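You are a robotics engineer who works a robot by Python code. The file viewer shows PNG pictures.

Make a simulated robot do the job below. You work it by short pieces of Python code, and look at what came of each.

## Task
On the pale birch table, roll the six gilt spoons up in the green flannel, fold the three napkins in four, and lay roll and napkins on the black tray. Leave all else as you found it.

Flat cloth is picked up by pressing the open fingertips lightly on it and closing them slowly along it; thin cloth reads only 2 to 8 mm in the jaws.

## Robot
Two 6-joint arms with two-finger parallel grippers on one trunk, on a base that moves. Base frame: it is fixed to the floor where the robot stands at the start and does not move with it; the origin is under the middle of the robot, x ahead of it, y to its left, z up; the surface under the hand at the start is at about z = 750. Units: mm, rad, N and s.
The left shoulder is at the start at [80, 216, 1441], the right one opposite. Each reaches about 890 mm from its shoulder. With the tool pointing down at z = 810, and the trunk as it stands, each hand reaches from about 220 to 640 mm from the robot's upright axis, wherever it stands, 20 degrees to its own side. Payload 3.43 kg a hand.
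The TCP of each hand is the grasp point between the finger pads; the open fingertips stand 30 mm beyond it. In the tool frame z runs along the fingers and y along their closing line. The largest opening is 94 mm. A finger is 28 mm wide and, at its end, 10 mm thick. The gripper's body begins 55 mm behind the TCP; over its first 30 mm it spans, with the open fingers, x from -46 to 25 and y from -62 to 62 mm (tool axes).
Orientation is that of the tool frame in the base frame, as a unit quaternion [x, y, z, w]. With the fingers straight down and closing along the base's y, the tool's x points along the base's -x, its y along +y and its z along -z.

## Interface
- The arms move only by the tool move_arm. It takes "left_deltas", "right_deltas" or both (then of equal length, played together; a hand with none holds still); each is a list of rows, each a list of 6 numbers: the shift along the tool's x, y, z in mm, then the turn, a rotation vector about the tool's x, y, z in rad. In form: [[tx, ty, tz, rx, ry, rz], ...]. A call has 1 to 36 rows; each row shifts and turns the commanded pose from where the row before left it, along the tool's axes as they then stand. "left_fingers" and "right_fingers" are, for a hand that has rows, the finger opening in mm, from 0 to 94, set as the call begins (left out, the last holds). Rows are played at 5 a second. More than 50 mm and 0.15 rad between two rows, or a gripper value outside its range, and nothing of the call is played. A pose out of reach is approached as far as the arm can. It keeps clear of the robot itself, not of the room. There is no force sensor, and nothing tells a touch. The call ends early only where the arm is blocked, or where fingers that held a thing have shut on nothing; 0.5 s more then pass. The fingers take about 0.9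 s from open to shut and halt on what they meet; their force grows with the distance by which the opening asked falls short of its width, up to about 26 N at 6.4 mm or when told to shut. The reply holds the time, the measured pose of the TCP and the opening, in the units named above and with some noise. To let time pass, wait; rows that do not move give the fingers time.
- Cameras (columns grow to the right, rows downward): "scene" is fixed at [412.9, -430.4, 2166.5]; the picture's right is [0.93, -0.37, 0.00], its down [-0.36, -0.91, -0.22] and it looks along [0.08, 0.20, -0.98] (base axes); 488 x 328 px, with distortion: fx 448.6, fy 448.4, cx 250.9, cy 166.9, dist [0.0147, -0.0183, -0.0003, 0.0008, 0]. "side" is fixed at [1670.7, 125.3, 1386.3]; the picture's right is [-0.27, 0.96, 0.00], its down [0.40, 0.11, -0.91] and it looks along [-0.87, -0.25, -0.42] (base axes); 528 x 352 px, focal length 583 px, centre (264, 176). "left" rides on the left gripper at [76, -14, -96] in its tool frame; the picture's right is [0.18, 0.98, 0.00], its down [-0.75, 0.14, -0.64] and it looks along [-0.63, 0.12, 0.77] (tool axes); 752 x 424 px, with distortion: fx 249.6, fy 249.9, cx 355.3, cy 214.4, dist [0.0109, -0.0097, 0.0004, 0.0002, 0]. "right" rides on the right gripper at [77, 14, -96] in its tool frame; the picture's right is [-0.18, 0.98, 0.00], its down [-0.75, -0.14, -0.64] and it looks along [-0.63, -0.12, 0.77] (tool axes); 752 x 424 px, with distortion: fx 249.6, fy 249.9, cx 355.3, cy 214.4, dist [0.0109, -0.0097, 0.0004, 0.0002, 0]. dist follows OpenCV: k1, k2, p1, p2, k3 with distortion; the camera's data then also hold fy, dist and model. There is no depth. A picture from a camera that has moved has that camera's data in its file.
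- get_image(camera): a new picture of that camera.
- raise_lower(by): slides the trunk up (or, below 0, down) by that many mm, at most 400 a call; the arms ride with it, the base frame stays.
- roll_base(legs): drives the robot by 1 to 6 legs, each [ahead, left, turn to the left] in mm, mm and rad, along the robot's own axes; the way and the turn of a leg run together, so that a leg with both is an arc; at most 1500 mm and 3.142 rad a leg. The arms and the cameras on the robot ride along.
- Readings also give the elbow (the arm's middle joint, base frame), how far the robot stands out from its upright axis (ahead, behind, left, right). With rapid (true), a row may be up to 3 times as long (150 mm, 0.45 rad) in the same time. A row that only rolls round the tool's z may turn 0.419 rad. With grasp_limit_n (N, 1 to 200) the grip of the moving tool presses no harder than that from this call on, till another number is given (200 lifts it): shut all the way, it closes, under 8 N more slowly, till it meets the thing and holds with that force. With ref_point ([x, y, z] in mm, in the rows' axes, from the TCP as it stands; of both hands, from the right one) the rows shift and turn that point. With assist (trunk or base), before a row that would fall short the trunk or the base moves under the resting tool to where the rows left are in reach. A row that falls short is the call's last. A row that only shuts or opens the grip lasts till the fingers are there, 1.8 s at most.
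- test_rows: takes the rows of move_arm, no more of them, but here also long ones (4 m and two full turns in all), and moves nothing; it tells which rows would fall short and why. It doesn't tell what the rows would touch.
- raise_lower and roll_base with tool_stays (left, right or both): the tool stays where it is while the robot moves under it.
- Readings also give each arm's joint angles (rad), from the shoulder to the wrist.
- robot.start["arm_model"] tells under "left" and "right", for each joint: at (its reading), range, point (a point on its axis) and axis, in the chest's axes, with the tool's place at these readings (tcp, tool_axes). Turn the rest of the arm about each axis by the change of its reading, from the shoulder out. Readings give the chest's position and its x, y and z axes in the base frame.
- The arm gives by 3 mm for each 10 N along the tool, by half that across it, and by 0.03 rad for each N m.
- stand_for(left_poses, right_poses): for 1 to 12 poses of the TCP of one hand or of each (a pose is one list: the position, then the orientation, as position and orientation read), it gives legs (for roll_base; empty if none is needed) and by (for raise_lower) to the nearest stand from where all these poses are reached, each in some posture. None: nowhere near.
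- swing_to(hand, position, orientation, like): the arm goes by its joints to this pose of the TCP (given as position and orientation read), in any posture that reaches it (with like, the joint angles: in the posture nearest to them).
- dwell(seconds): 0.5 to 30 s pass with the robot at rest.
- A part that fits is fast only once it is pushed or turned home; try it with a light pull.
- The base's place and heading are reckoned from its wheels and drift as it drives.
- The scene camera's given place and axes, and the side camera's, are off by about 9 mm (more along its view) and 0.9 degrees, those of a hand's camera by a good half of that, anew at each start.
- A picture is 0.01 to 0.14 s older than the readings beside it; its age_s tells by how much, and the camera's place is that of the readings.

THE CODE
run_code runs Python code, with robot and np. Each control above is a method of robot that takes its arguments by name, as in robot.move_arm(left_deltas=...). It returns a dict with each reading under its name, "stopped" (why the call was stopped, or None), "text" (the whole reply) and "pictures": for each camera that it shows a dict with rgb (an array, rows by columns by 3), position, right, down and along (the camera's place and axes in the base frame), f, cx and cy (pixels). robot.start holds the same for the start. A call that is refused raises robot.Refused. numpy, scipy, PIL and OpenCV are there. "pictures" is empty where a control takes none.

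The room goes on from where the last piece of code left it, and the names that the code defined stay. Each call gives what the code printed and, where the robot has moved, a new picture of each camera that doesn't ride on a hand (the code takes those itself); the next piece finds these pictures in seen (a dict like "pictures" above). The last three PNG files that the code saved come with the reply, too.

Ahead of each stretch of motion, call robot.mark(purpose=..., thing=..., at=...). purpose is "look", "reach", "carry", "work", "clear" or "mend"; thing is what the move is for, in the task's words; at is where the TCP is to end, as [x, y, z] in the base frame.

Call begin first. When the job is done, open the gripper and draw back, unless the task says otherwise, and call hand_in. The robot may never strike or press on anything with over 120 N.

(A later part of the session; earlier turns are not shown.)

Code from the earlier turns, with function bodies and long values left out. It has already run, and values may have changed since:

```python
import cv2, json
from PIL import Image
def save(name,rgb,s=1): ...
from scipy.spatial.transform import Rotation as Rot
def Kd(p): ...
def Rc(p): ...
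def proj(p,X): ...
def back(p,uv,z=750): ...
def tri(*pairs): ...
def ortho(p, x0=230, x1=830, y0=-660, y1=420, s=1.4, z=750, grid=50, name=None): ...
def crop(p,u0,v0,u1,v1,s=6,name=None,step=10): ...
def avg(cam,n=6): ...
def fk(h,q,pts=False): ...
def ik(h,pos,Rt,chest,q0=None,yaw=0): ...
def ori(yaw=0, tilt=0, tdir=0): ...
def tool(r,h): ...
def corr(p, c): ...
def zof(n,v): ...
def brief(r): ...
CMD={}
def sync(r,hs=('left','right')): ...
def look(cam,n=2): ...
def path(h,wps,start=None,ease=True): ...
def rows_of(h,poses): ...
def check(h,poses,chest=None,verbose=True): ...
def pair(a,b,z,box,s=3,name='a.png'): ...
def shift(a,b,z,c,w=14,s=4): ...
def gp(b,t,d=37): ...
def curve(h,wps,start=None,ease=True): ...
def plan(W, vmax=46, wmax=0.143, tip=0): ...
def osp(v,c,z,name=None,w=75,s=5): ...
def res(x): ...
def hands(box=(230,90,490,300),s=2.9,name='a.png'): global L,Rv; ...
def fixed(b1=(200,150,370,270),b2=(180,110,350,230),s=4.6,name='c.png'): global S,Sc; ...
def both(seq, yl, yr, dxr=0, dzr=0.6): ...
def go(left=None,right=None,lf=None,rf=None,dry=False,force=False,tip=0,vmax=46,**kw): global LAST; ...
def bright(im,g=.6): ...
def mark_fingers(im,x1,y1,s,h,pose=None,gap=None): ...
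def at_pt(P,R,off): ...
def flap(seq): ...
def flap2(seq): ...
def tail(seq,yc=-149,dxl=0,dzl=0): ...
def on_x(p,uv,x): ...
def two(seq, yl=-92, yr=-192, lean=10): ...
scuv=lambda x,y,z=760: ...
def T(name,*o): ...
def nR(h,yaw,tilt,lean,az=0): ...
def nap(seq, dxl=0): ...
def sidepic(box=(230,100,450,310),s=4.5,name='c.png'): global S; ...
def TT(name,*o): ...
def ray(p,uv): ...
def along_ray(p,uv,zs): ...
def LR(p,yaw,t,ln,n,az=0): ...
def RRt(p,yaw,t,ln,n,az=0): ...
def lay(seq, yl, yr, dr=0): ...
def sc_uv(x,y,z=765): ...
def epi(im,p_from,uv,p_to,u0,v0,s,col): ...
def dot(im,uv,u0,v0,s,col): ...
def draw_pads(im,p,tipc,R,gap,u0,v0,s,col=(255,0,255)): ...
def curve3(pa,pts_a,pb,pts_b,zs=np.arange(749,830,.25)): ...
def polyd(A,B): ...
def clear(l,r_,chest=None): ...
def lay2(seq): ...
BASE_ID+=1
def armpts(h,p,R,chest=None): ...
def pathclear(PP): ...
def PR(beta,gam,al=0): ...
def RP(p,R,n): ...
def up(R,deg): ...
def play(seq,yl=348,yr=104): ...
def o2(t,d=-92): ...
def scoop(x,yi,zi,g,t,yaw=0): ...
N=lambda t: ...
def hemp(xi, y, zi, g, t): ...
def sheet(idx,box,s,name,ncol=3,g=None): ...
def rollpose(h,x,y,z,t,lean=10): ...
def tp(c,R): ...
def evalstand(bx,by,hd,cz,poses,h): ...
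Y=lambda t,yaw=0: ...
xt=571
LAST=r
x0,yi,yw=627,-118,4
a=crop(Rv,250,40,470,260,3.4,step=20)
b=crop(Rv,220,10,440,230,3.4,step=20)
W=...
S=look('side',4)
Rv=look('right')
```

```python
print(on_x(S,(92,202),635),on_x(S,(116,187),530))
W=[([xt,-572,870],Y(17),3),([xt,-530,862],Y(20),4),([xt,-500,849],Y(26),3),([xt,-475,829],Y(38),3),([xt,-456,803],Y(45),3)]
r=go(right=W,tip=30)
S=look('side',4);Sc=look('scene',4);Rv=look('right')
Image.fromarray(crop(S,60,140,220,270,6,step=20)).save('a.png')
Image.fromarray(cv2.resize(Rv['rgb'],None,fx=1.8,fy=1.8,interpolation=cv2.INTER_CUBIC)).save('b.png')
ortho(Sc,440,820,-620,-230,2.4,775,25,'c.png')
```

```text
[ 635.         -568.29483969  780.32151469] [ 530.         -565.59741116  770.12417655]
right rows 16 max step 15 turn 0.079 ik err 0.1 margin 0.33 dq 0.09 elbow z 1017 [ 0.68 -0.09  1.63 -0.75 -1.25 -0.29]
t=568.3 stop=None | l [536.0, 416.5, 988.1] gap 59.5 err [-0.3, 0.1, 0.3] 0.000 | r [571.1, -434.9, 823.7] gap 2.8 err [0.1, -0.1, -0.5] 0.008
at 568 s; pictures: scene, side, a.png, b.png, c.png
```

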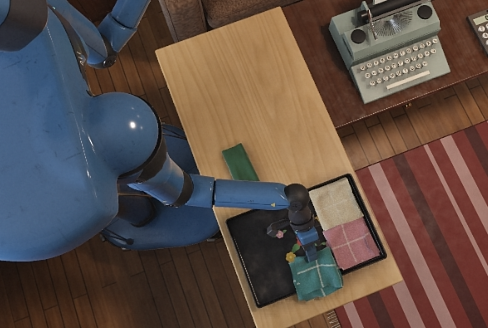

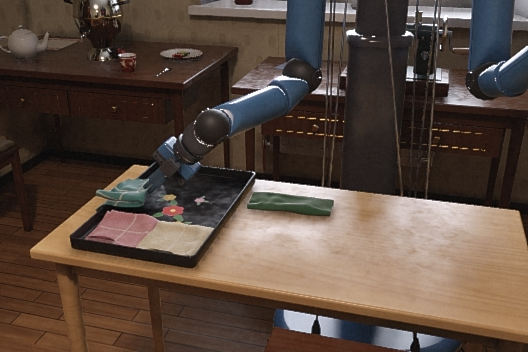

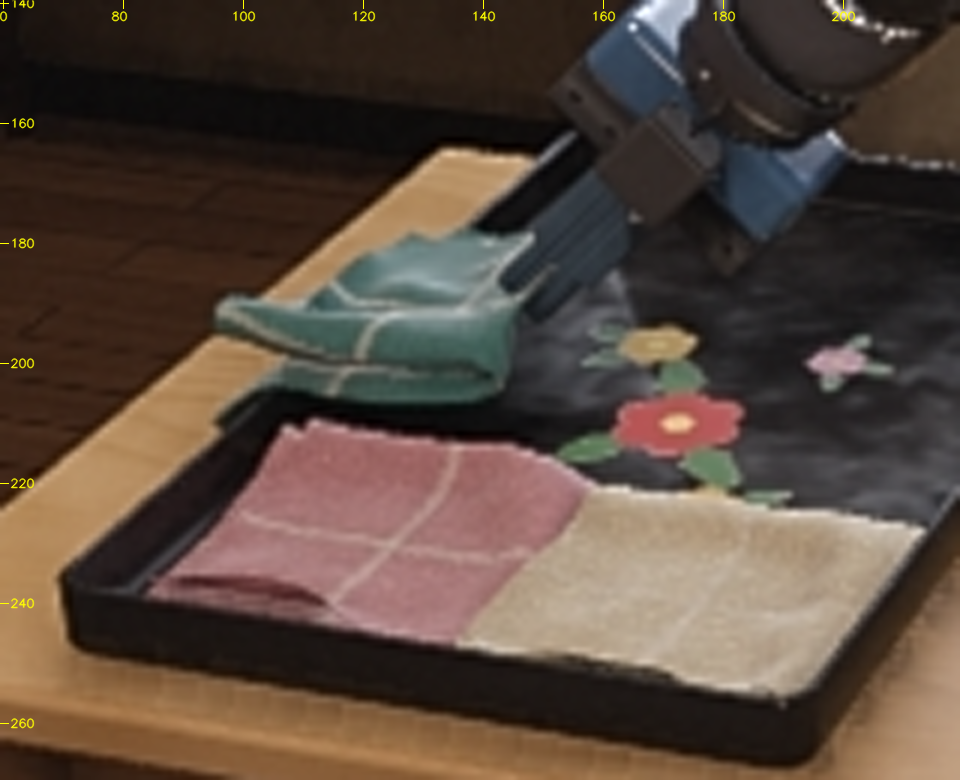

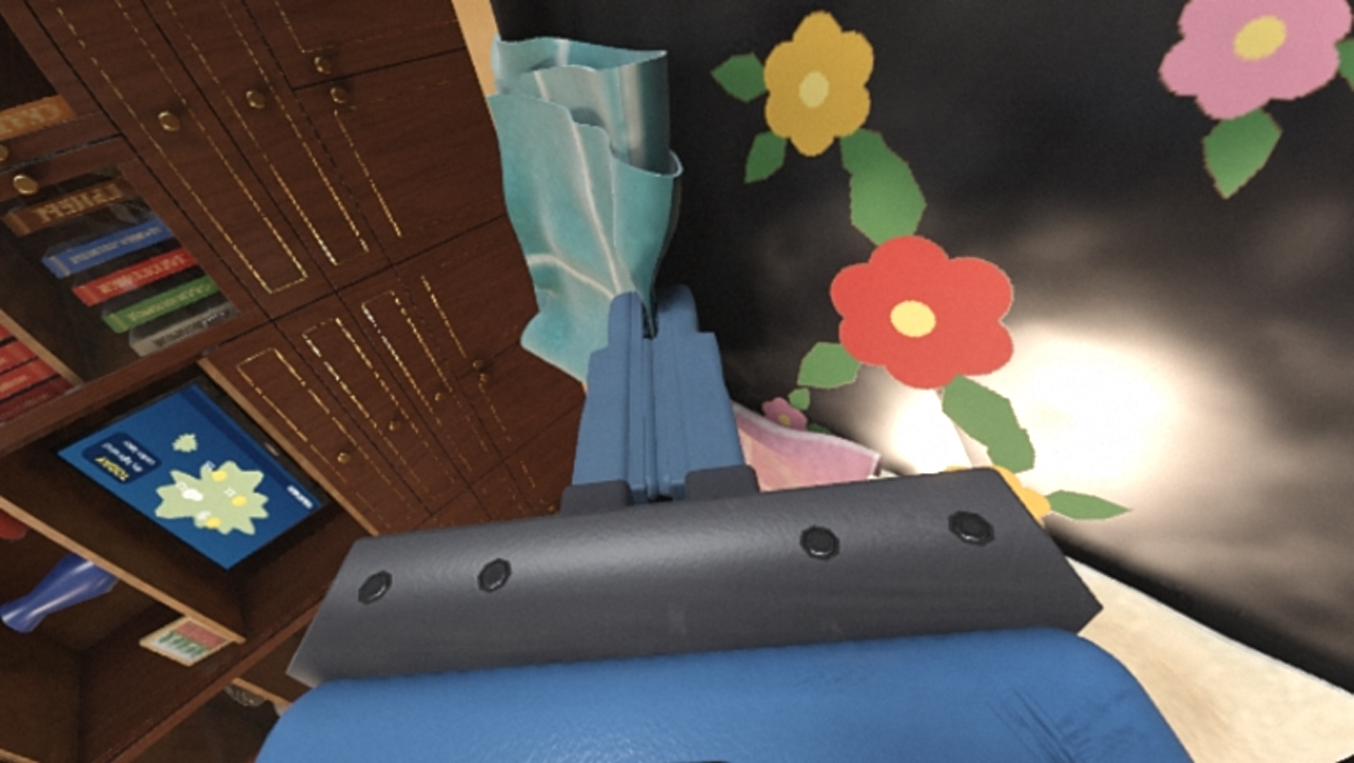

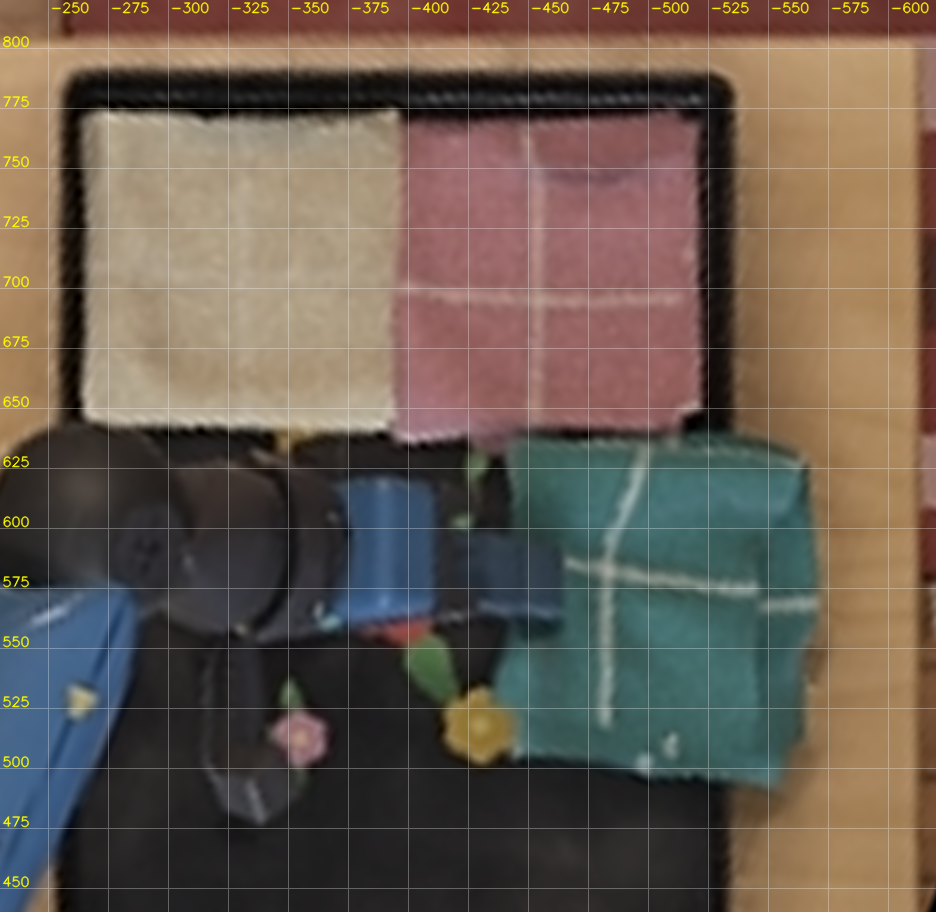

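```python
xt=570
W=[([xt,-430,785],Y(46),3),([xt,-405,772],Y(46),3),([xt,-390,769.5],Y(46),2)]
r=go(right=W,tip=30)
S=look('side',4);Sc=look('scene',4);Rv=look('right')
Image.fromarray(crop(S,60,140,220,270,6,step=20)).save('a.png')
Image.fromarray(cv2.resize(Rv['rgb'],None,fx=1.8,fy=1.8,interpolation=cv2.INTER_CUBIC)).save('b.png')
ortho(Sc,440,820,-620,-230,2.4,762,25,'c.png')
```

```text
right rows 8 max step 13 turn 0.008 ik err 0.2 margin 0.70 dq 0.05 elbow z 1017 [ 0.47 -0.13  1.55 -0.81 -1.31 -0.04]
t=570.5 stop=None | l [536.0, 416.5, 988.1] gap 59.5 err [-0.3, 0.1, 0.3] 0.000 | r [569.5, -368.7, 789.9] gap 2.8 err [-0.5, -0.3, -0.4] 0.009
at 570 s; pictures: scene, side, a.png, b.png, c.png
```

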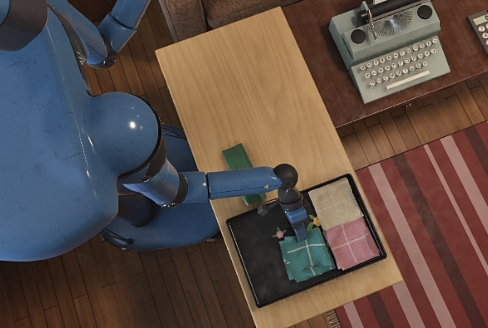

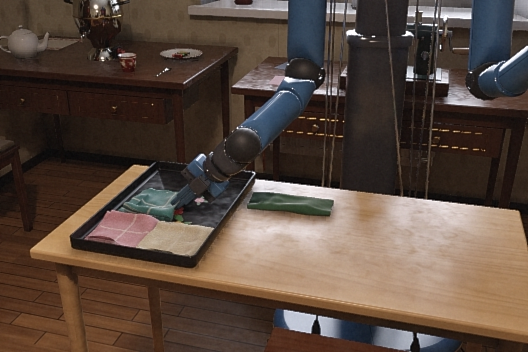

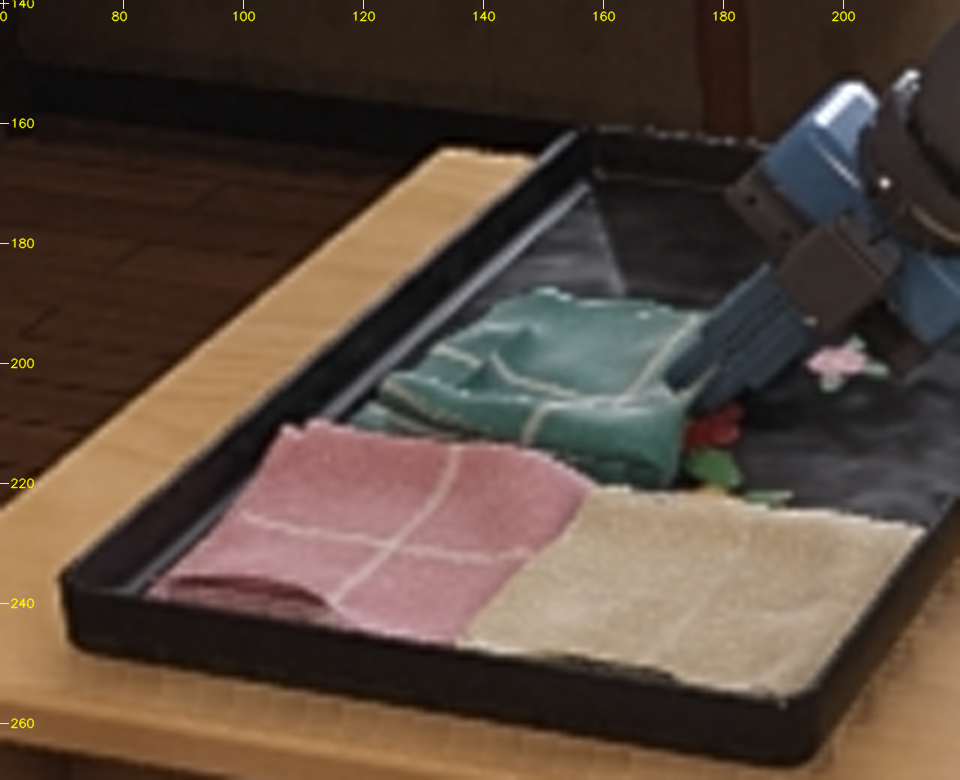

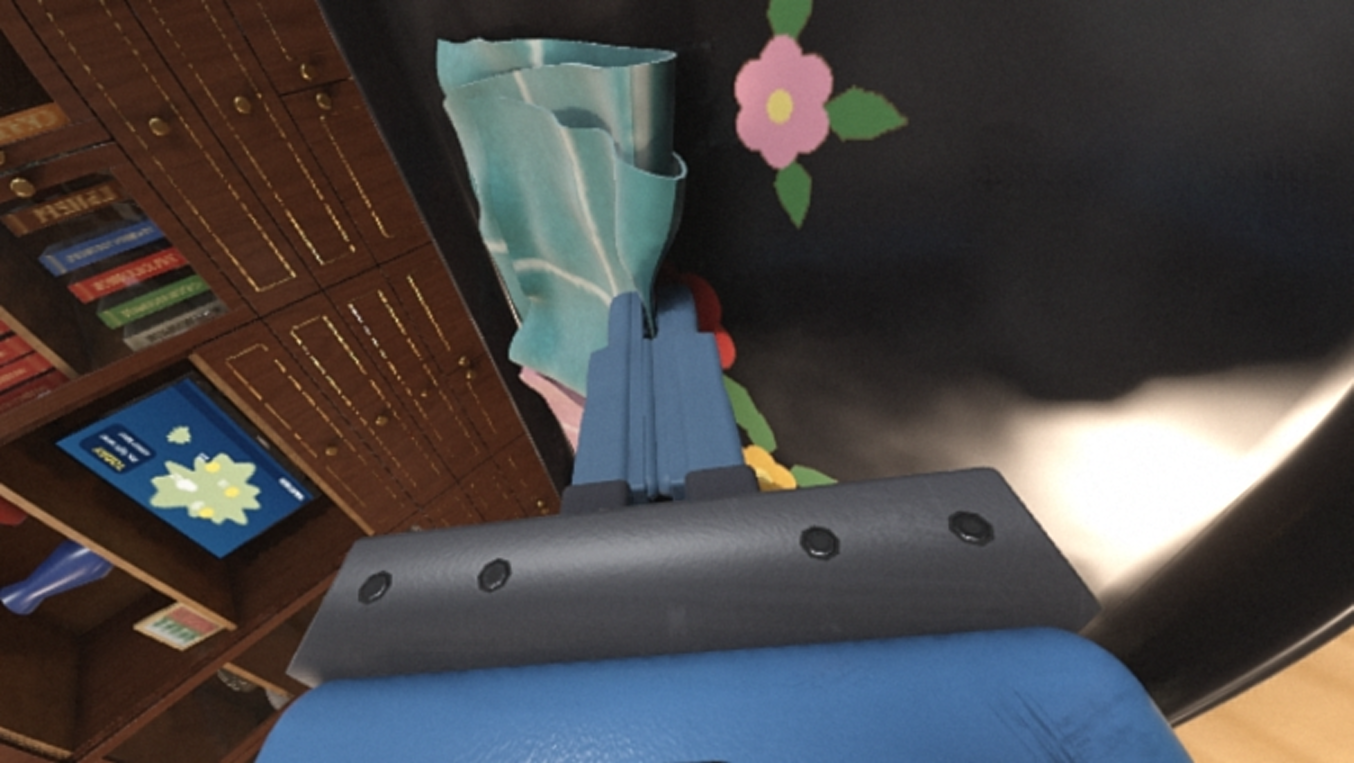

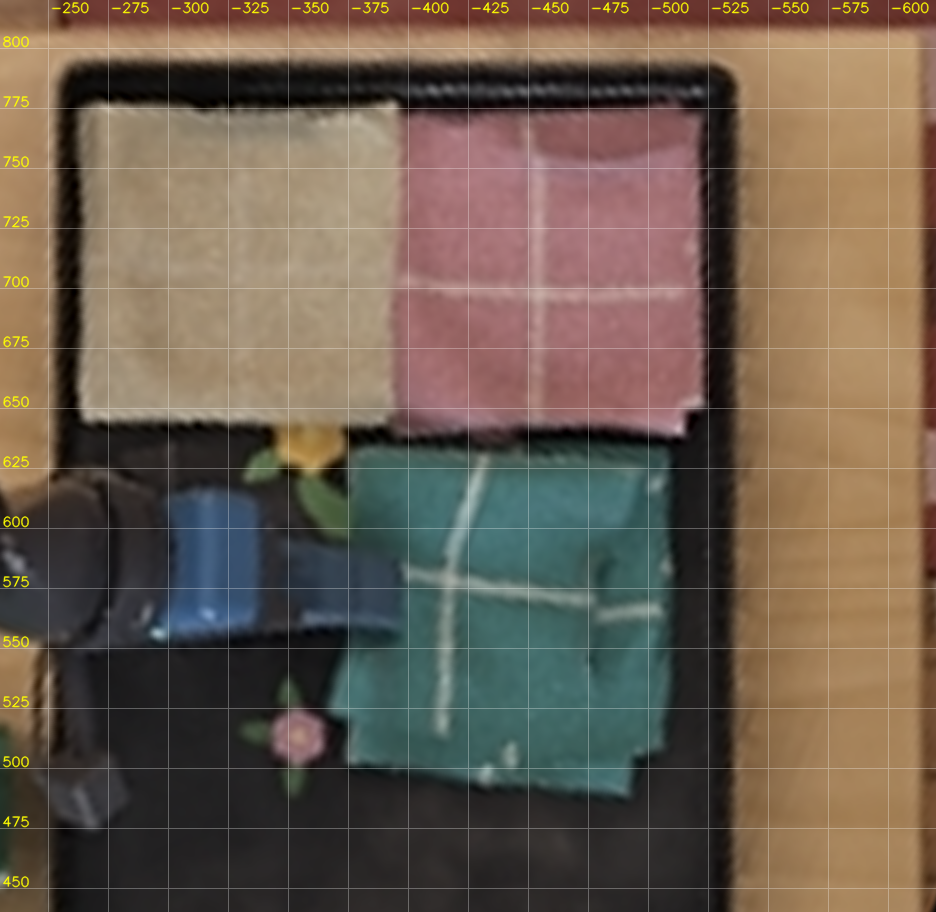

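```python
xt=574
r=go(right=[([xt,-388,769.5],Y(46),2)],tip=30)
robot.mark(purpose='clear',thing='teal napkin',at=[574,-340,845])
r=go(right=[([xt,-387,771],Y(46),3),([xt,-364,777],Y(42),3),([xt,-356,818],Y(24),3)],rf=16,tip=30,grasp_limit_n=200)
S=look('side',4);Sc=look('scene',4);Rv=look('right')
Image.fromarray(crop(S,80,160,220,260,8,step=20)).save('a.png')
Image.fromarray(cv2.resize(Rv['rgb'],None,fx=1.8,fy=1.8,interpolation=cv2.INTER_CUBIC)).save('b.png')
Image.fromarray(np.hstack([ortho(Sc,460,680,-550,-330,3.4,764,25),ortho(Rv,460,680,-550,-330,3.4,764,25)])).save('c.png')
```

```text
t=571.2 stop=None | l [535.9, 416.5, 988.2] gap 59.5 err [-0.4, 0.1, 0.4] 0.000 | r [574.0, -366.5, 790.1] gap 2.8 err [0.0, -0.1, -0.2] 0.009
right rows 10 max step 19 turn 0.125 ik err 0.1 margin 0.42 dq 0.13 elbow z 1017 [ 0.59 -0.12  1.86 -0.39 -1.59 -0.38]
t=574.1 stop=None | l [536.0, 416.5, 988.1] gap 59.5 err [-0.3, 0.1, 0.3] 0.000 | r [574.0, -344.2, 844.6] gap 15.8 err [0.0, -0.4, -0.8] 0.003
at 574 s; pictures: scene, side, a.png, b.png, c.png
```

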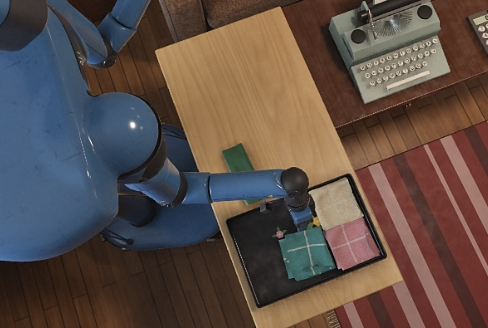

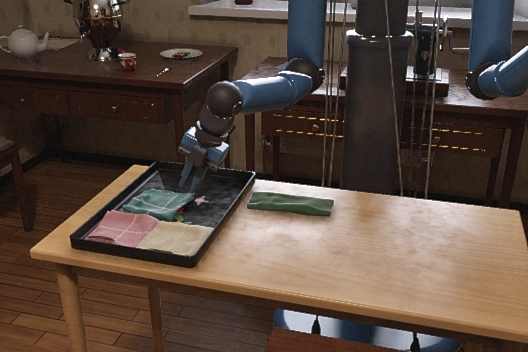

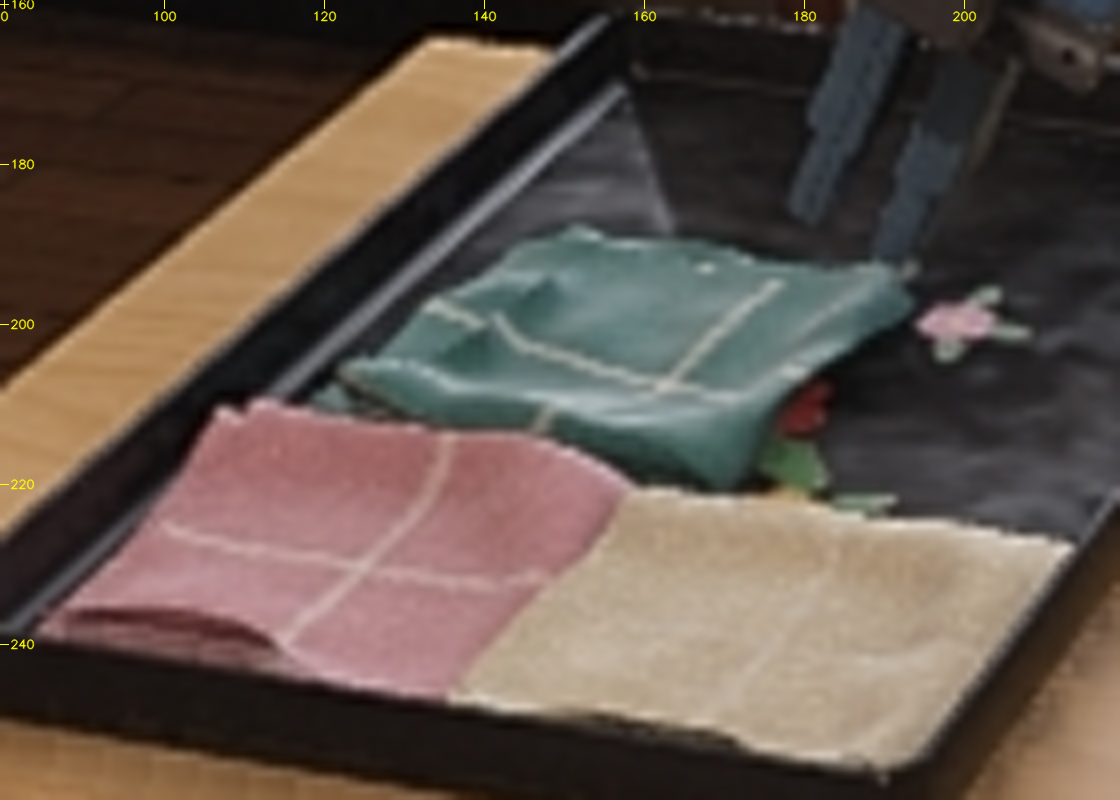

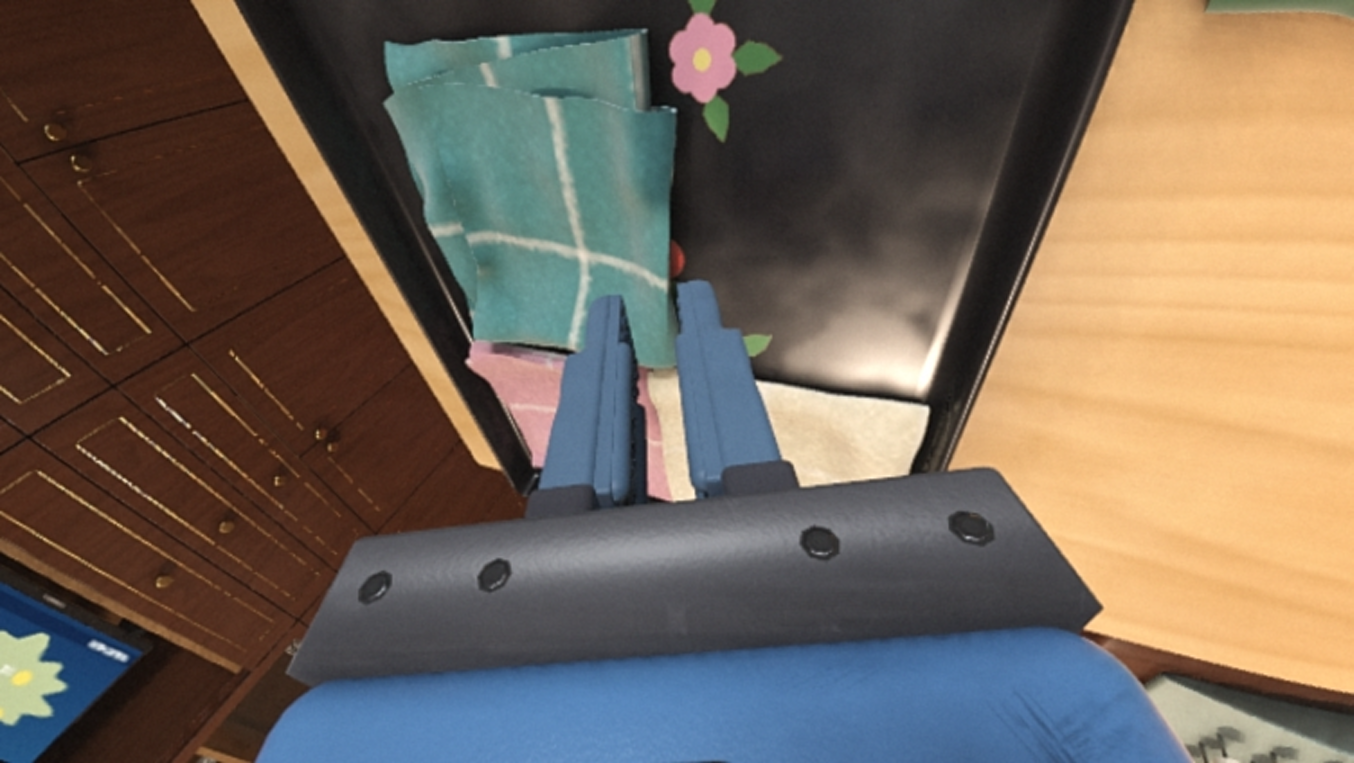

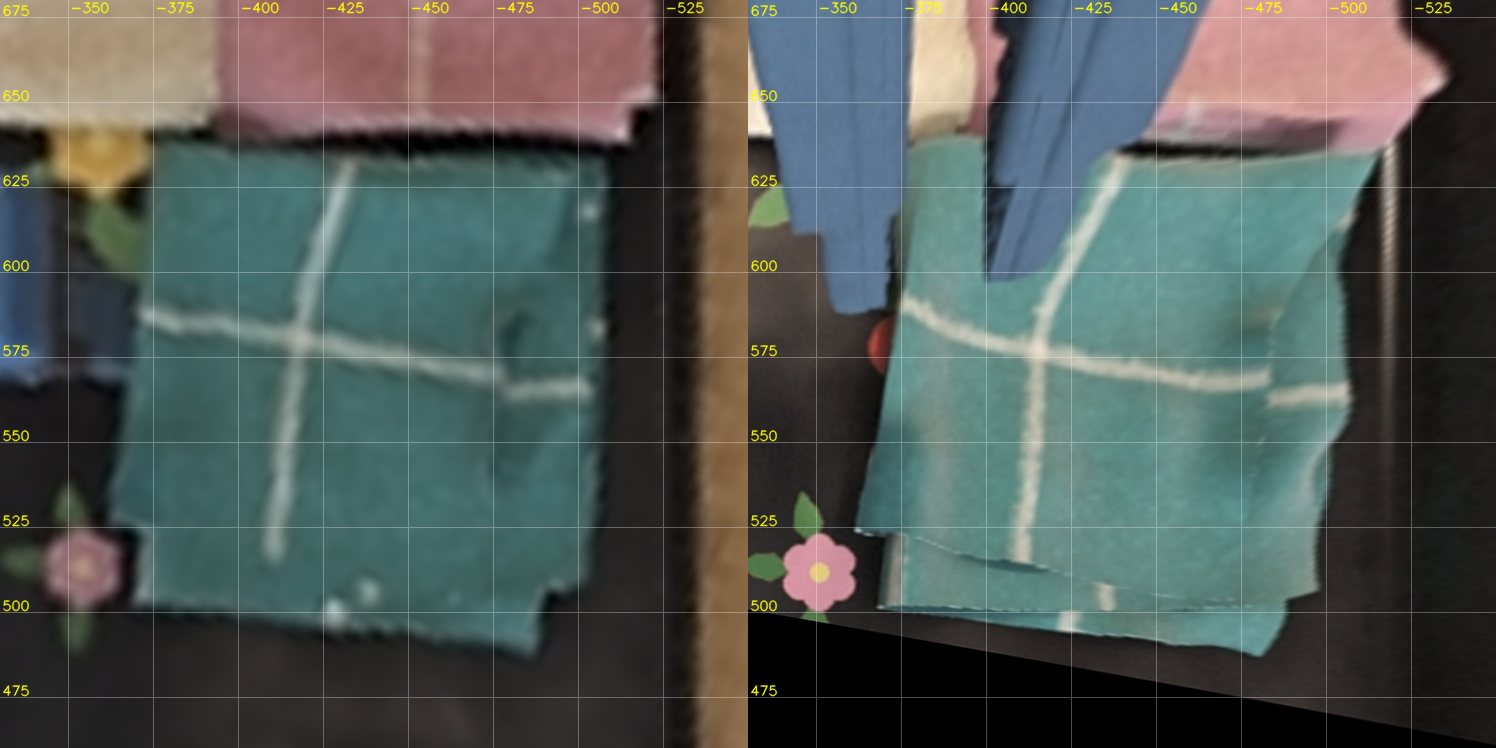

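```python
S=look('side',8);Sc=look('scene',8)
for nm,uv,x in [('teal fold corner',(173,210.5),625),('teal tube end',(126,204.5),622),('teal curl',(141,198.5),572),('teal fold near',(190,192.7),523),('pink corner',(148,214),650),('pink hem curl',(100,235.5),750),('pink near right',(112,210),642),('beige fold',(190,223),648)]:
    print(nm,on_x(S,uv,x).round(0))
Image.fromarray(cv2.resize(Sc['rgb'],None,fx=3,fy=3,interpolation=cv2.INTER_CUBIC)).save('a.png')
Image.fromarray(cv2.resize(S['rgb'],None,fx=2.8,fy=2.8,interpolation=cv2.INTER_CUBIC)).save('b.png')
print(LAST['text'])
```

```text
teal fold corner [ 625. -371.  781.]
teal tube end [ 622. -489.  778.]
teal curl [ 572. -477.  771.]
teal fold near [ 523. -373.  777.]
pink corner [ 650. -421.  778.]
pink hem curl [ 750. -483.  770.]
pink near right [ 642. -514.  771.]
beige fold [ 648. -322.  769.]
time_s: 574.1
left_position: [536.0, 416.5, 988.1]
left_orientation: [-0.169, 0.97, 0.033, 0.169]
left_finger_gap: 59.5
left_joint angles: [0.164, 0.033, 0.0, 2.183, 0.017, -1.871, -0.059]
left_elbow: [218.0, 281.0, 1020.0]
right_position: [574.0, -344.2, 844.6]
right_orientation: [0.001, 0.978, -0.208, -0.001]
right_finger_gap: 15.8
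right_joint angles: [0.59, -0.12, 0.0, 1.855, -0.393, -1.588, -0.375]
right_elbow: [273.0, -154.0, 1017.0]
right joints allow a turn about the tool's z of: [3.316, -2.618]
trunk travel left (down, up): [-712.0, 128.0]
robot x, y, heading: [148.8, 29.5, 0.248]
stands out: [500.0, 390.0, 360.0, 500.0]
chest position: [149.2, 32.9, 1380.8]
chest axes: [[0.9692, 0.2462, -0.0002], [-0.2462, 0.9692, 0.0001], [0.0002, 0.0, 1.0]]
at 574 s; pictures: a.png, b.png
```

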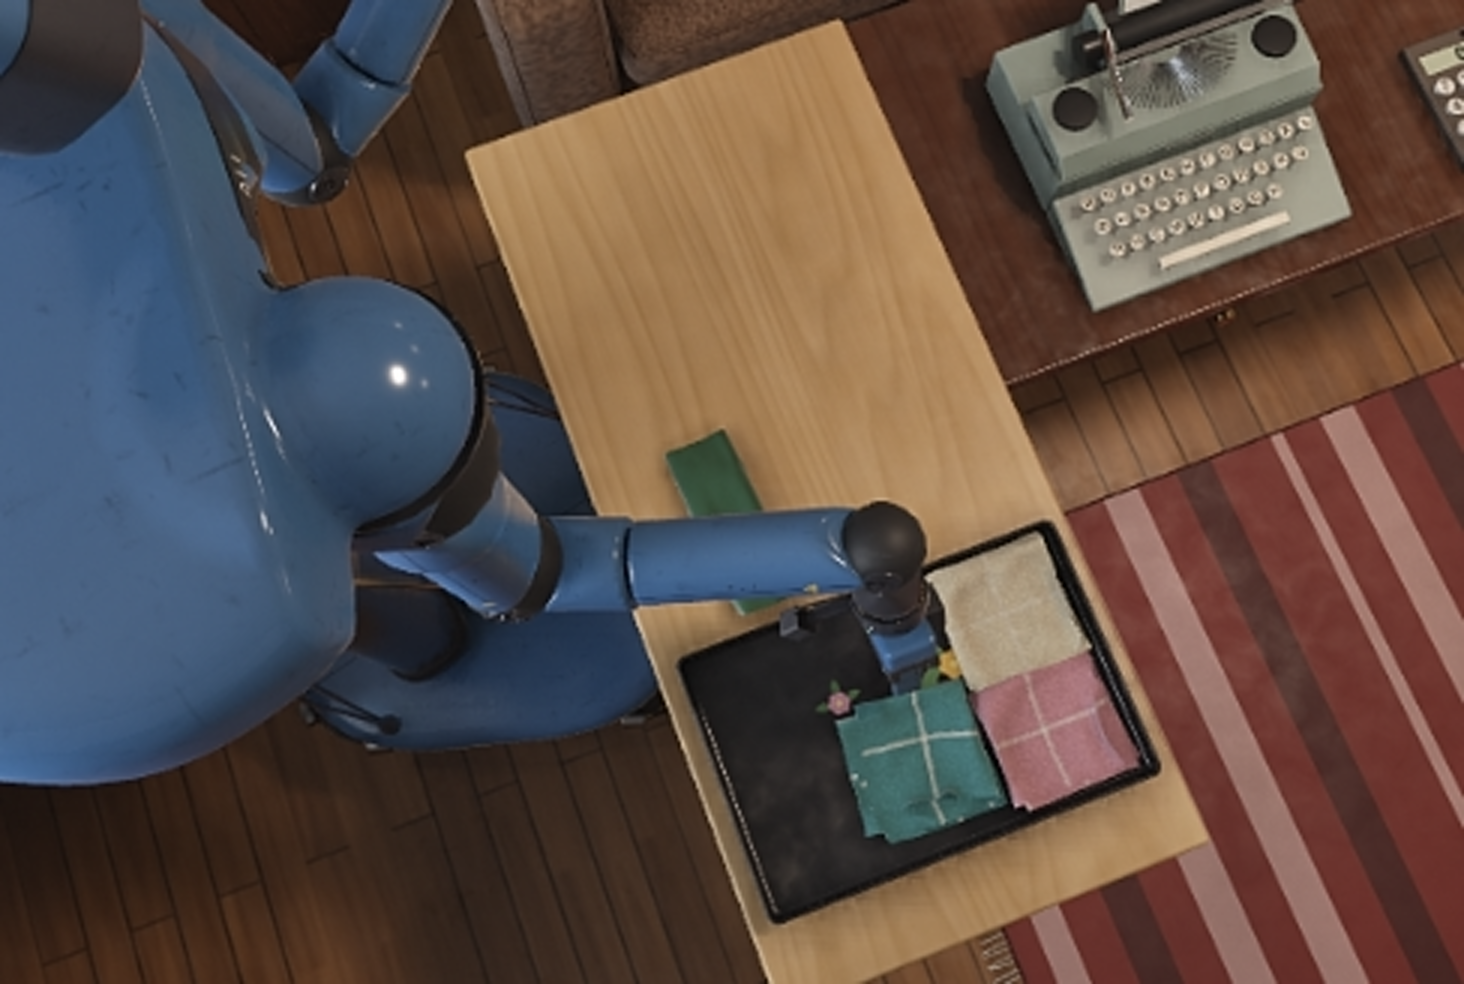

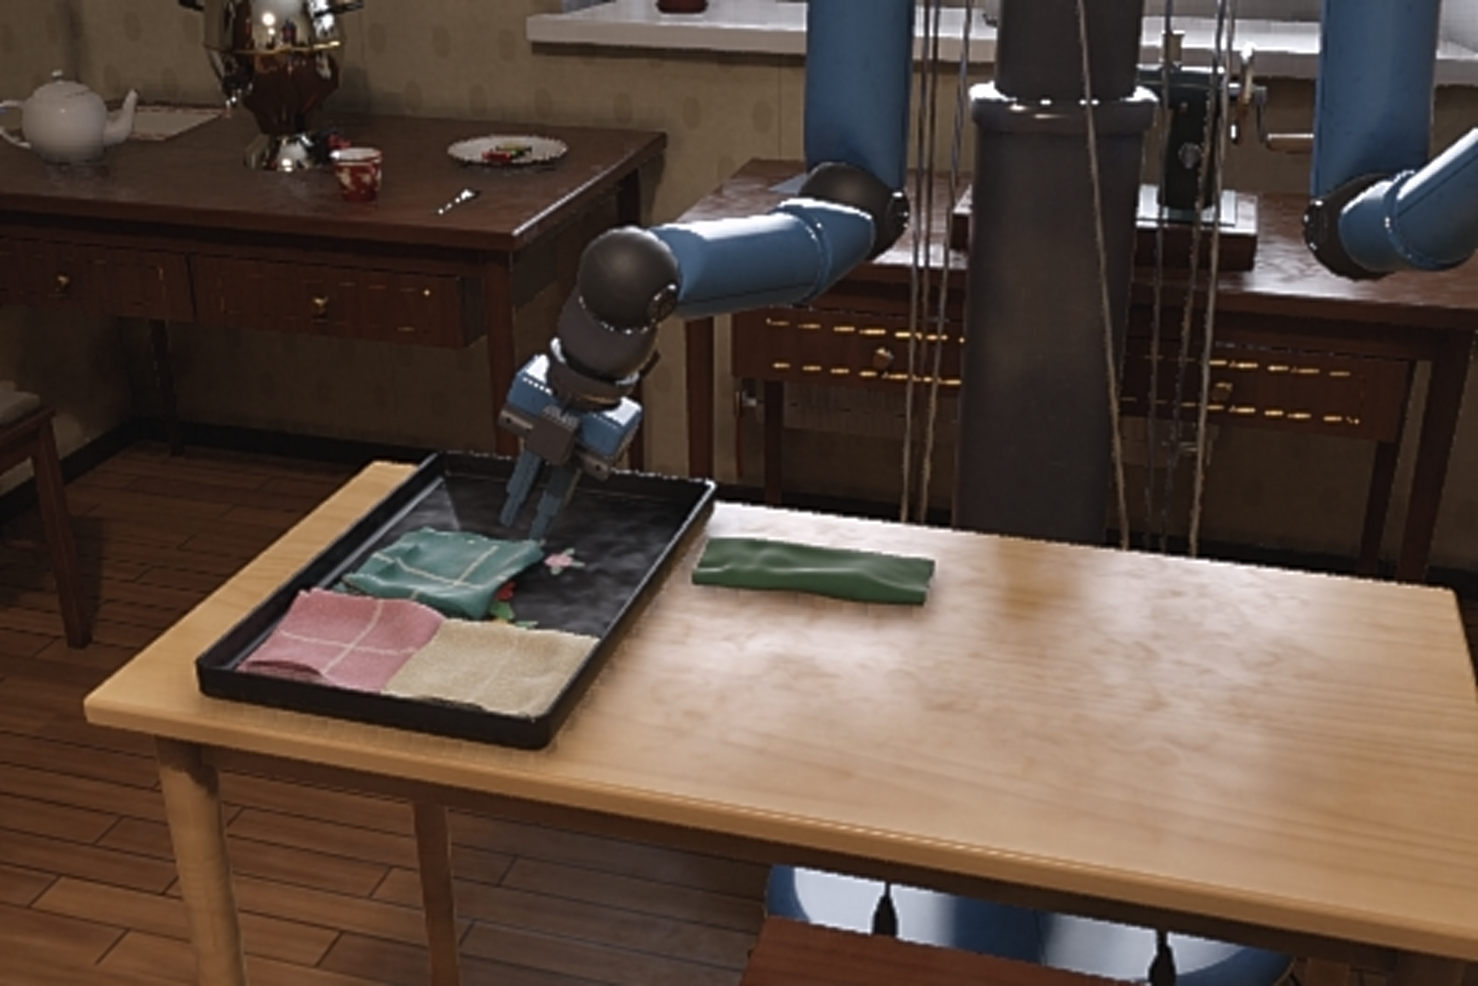

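```python
for nm,uv,z in [('samovar table corner',(185,84),750),('samovar table corner2',(238,47),750),('sewing table front',(245,88),750),('sewing table front r',(520,108),750),('chair foot',(28,229),0),('table leg',(395,-568),0)][:5]:
    print(nm,back(S,uv,z).round(0))
ortho(Sc,-400,700,-1000,200,0.8,0,100,'a.png')
th=-0.248;d=Rot.from_euler('z',-0.248).apply([75-148.8,-252-29.5,0])[:2]
V=np.array([[np.sin(th)/th,-(1-np.cos(th))/th],[(1-np.cos(th))/th,np.sin(th)/th]]);leg=np.linalg.solve(V,d);print(leg)
q=np.array(LAST['right_joint angles'])
for f in np.linspace(0,1,6):
    q,e,m,el=ik('right',*CMD['right'],np.array([148.8+(75-148.8)*f,29.5-281.5*f,1381]),q,0.248*(1-f));print(round(f,1),round(e,1),round(m,2),el.round())
```

```text
samovar table corner [-442. -790.  750.]
samovar table corner2 [-1155.  -796.   750.]
sewing table front [-452. -540.  750.]
sewing table front r [-471.  474.  750.]
chair foot [ -357. -1608.     0.]
[-108.3273621  -270.90453755]
0.0 0.0 0.42 [ 272. -157. 1017.]
0.2 0.2 0.33 [ 257. -223. 1017.]
0.4 0.0 0.26 [ 255. -283. 1018.]
0.6 0.0 0.21 [ 263. -333. 1022.]
0.8 0.2 0.18 [ 274. -372. 1031.]
1.0 0.2 0.19 [ 288. -402. 1048.]
at 574 s; pictures: a.png
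```

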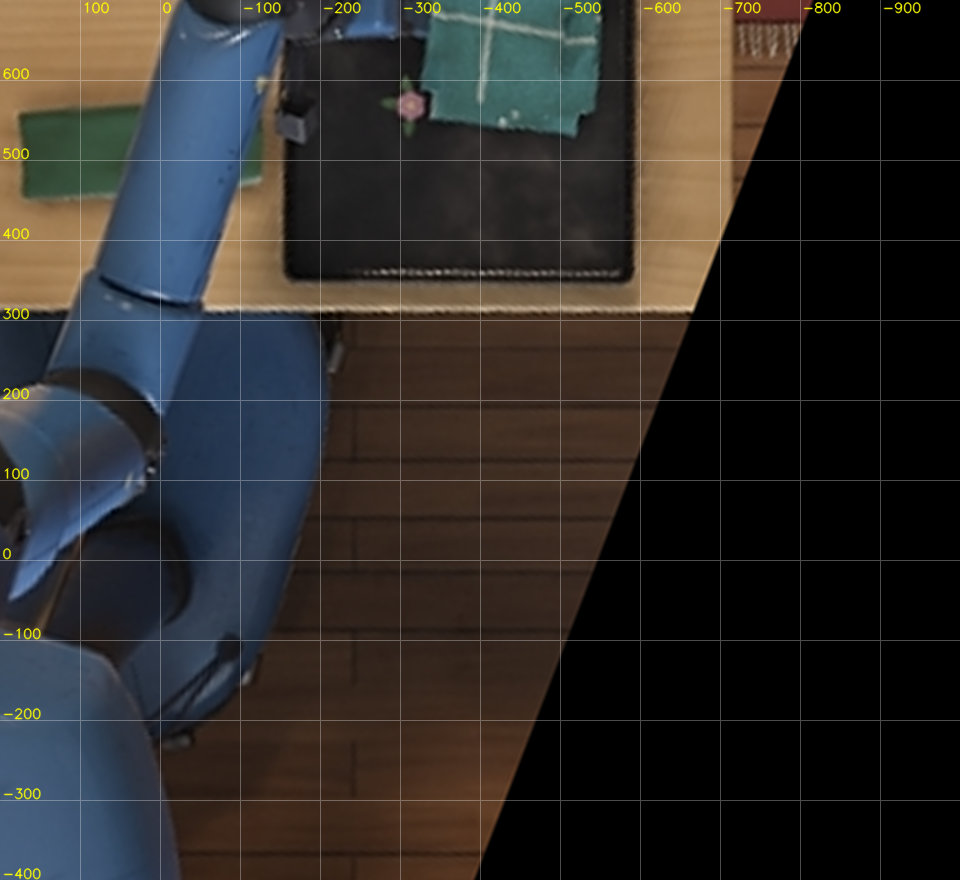

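```python
robot.mark(purpose='reach',thing='flannel roll',at=[458,-183,815])
r=robot.roll_base(legs=[[-108,-271,-0.248]],tool_stays='right')
LAST=r;sync(r);BASE_ID+=1;brief(r);print(r['text'])
L=look('left',3);Rv=look('right',3);S=look('side',3);Sc=look('scene',3)
Image.fromarray(np.hstack([ortho(Sc,360,700,-560,10,1.35,757,50),ortho(Rv,360,700,-560,10,1.35,757,50)])).save('a.png')
Image.fromarray(np.vstack([L['rgb'],Rv['rgb']])).save('b.png')
```

```text
t=580.6 stop=None | l [546.3, 24.3, 988.0] gap 59.5 err [0.0, 0.0, 0.0] 0.000 | r [575.5, -347.9, 844.8] gap 15.8 err [0.0, 0.0, 0.0] 0.000
time_s: 580.6
left_position: [546.3, 24.3, 988.0]
left_orientation: [-0.048, 0.984, 0.012, 0.172]
left_finger_gap: 59.5
left_joint angles: [0.164, 0.033, 0.0, 2.183, 0.017, -1.871, -0.059]
left_elbow: [205.0, -29.0, 1020.0]
right_position: [575.5, -347.9, 844.8]
right_orientation: [0.002, 0.979, -0.206, 0.002]
right_finger_gap: 15.8
right_joint angles: [-0.452, 0.305, 0.0, 1.337, -0.386, -1.813, 0.396]
right_elbow: [287.0, -405.0, 1047.0]
trunk travel left (down, up): [-712.0, 128.0]
robot x, y, heading: [77.0, -249.7, 0.001]
stands out: [550.0, 370.0, 370.0, 380.0]
chest position: [77.6, -253.1, 1380.9]
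chest axes: [[1.0, 0.0018, -0.0005], [-0.0018, 1.0, 0.0002], [0.0005, -0.0002, 1.0]]
at 581 s; pictures: scene, side, a.png, b.png
```

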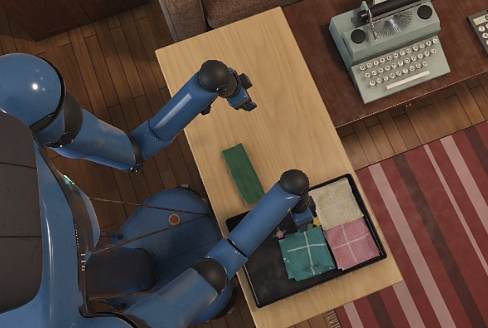

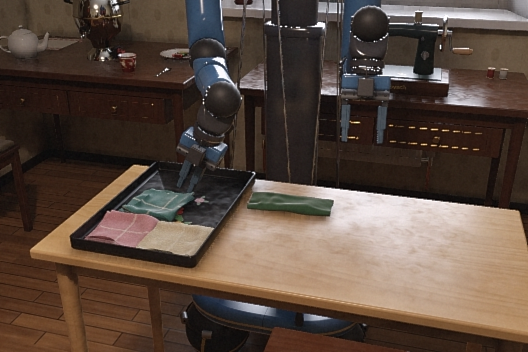

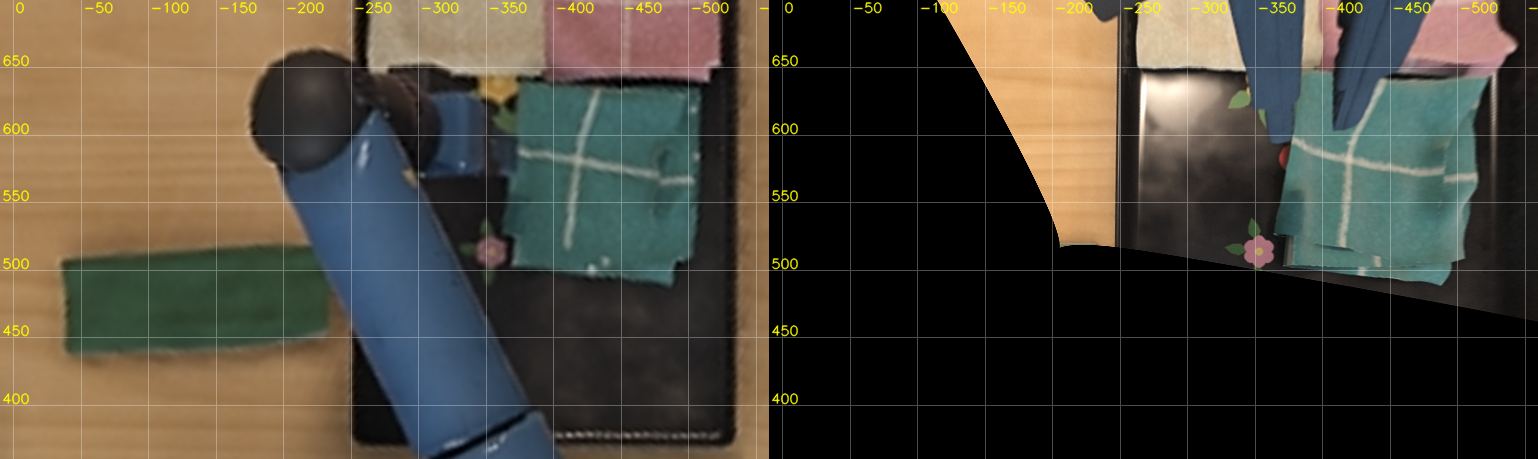

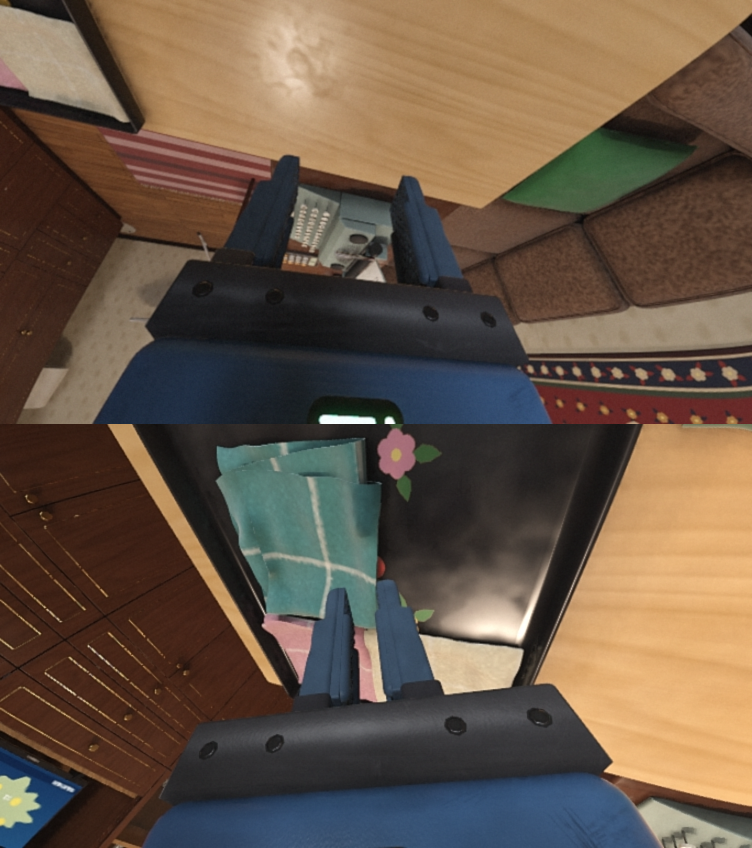

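```python
def pair(cx,cy,z,t,psi=0,hw=43,lean=10,g=None,dz=(0,0),dx=(0,0)):
    # g given: (cx,z) is the inner edge of the far (pinning) finger's tip; else the middle between the tips
    Z=Rot.from_euler('z',psi,degrees=True).as_matrix();T=Rot.from_euler('y',-t,degrees=True).as_matrix();o={}
    for k,(h,s) in enumerate((('left',1),('right',-1))):
        R=Z@T@ori(-90*s,lean,-90*s);c=np.array([cx,cy,z+dz[k]])+Z@[dx[k],s*hw,0]
        if g is not None: c=c+[0,0,10*np.sin(np.radians(max(0,-t)))]-(Z@T)[:,0]*g/2
        o[h]=(c,R)
    return o
def pw(*steps):
    return dict(left=[(*o['left'],n) for o,n in steps],right=[(*o['right'],n) for o,n in steps],tip=30)
o=pair(475.5,-135,792,3.2,4,g=38)
W=dict(left=[([505,-20,890],nR('left',45,12,4),7),([462,-78,815],nR('left',84,4,10),6),(*o['left'],3)],
       right=[([520,-275,842],nR('right',45,10,-2),7),([466,-196,812],nR('right',88,4,10),6),(*o['right'],3)],tip=30)
PP=go(**W,dry=True);pathclear(PP)
r=go(**W,lf=38,rf=38)
hands(box=(200,20,520,290),s=2.4,name='a.png');fixed()
A=ortho(L,400,560,-260,-10,s=3.1,z=760,grid=20);B=ortho(Rv,400,560,-260,-10,s=3.1,z=760,grid=20)
for h in ('left','right'):
    mark_fingers(A,560,-10,3.1,h);mark_fingers(B,560,-10,3.1,h)
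Image.fromarray(np.hstack([A,B])).save('b.png')
```

```text
left rows 17 max step 17 turn 0.140 ik err 0.2 margin 0.14 dq 0.13 elbow z 1017 [-0.06 -0.21  1.9   0.17 -1.62 -1.43]
right rows 17 max step 17 turn 0.140 ik err 0.2 margin 0.20 dq 0.11 elbow z 1020 [-0.7   0.07  1.61  0.11 -1.54 -0.94]
17 rows: every row is in reach
[289, 277, 268, 261, 225, 179, 133, 102, 86]
left rows 17 max step 17 turn 0.140 ik err 0.2 margin 0.14 dq 0.13 elbow z 1017 [-0.06 -0.21  1.9   0.17 -1.62 -1.43]
right rows 17 max step 17 turn 0.140 ik err 0.2 margin 0.20 dq 0.11 elbow z 1020 [-0.7   0.07  1.61  0.11 -1.54 -0.94]
t=584.5 stop=None | l [451.2, -88.7, 820.9] gap 37.5 err [-0.4, -0.4, 0.5] 0.006 | r [457.7, -184.2, 820.8] gap 37.8 err [-0.6, 0.3, 0.4] 0.002
at 584 s; pictures: scene, side, a.png, c.png, b.png
```

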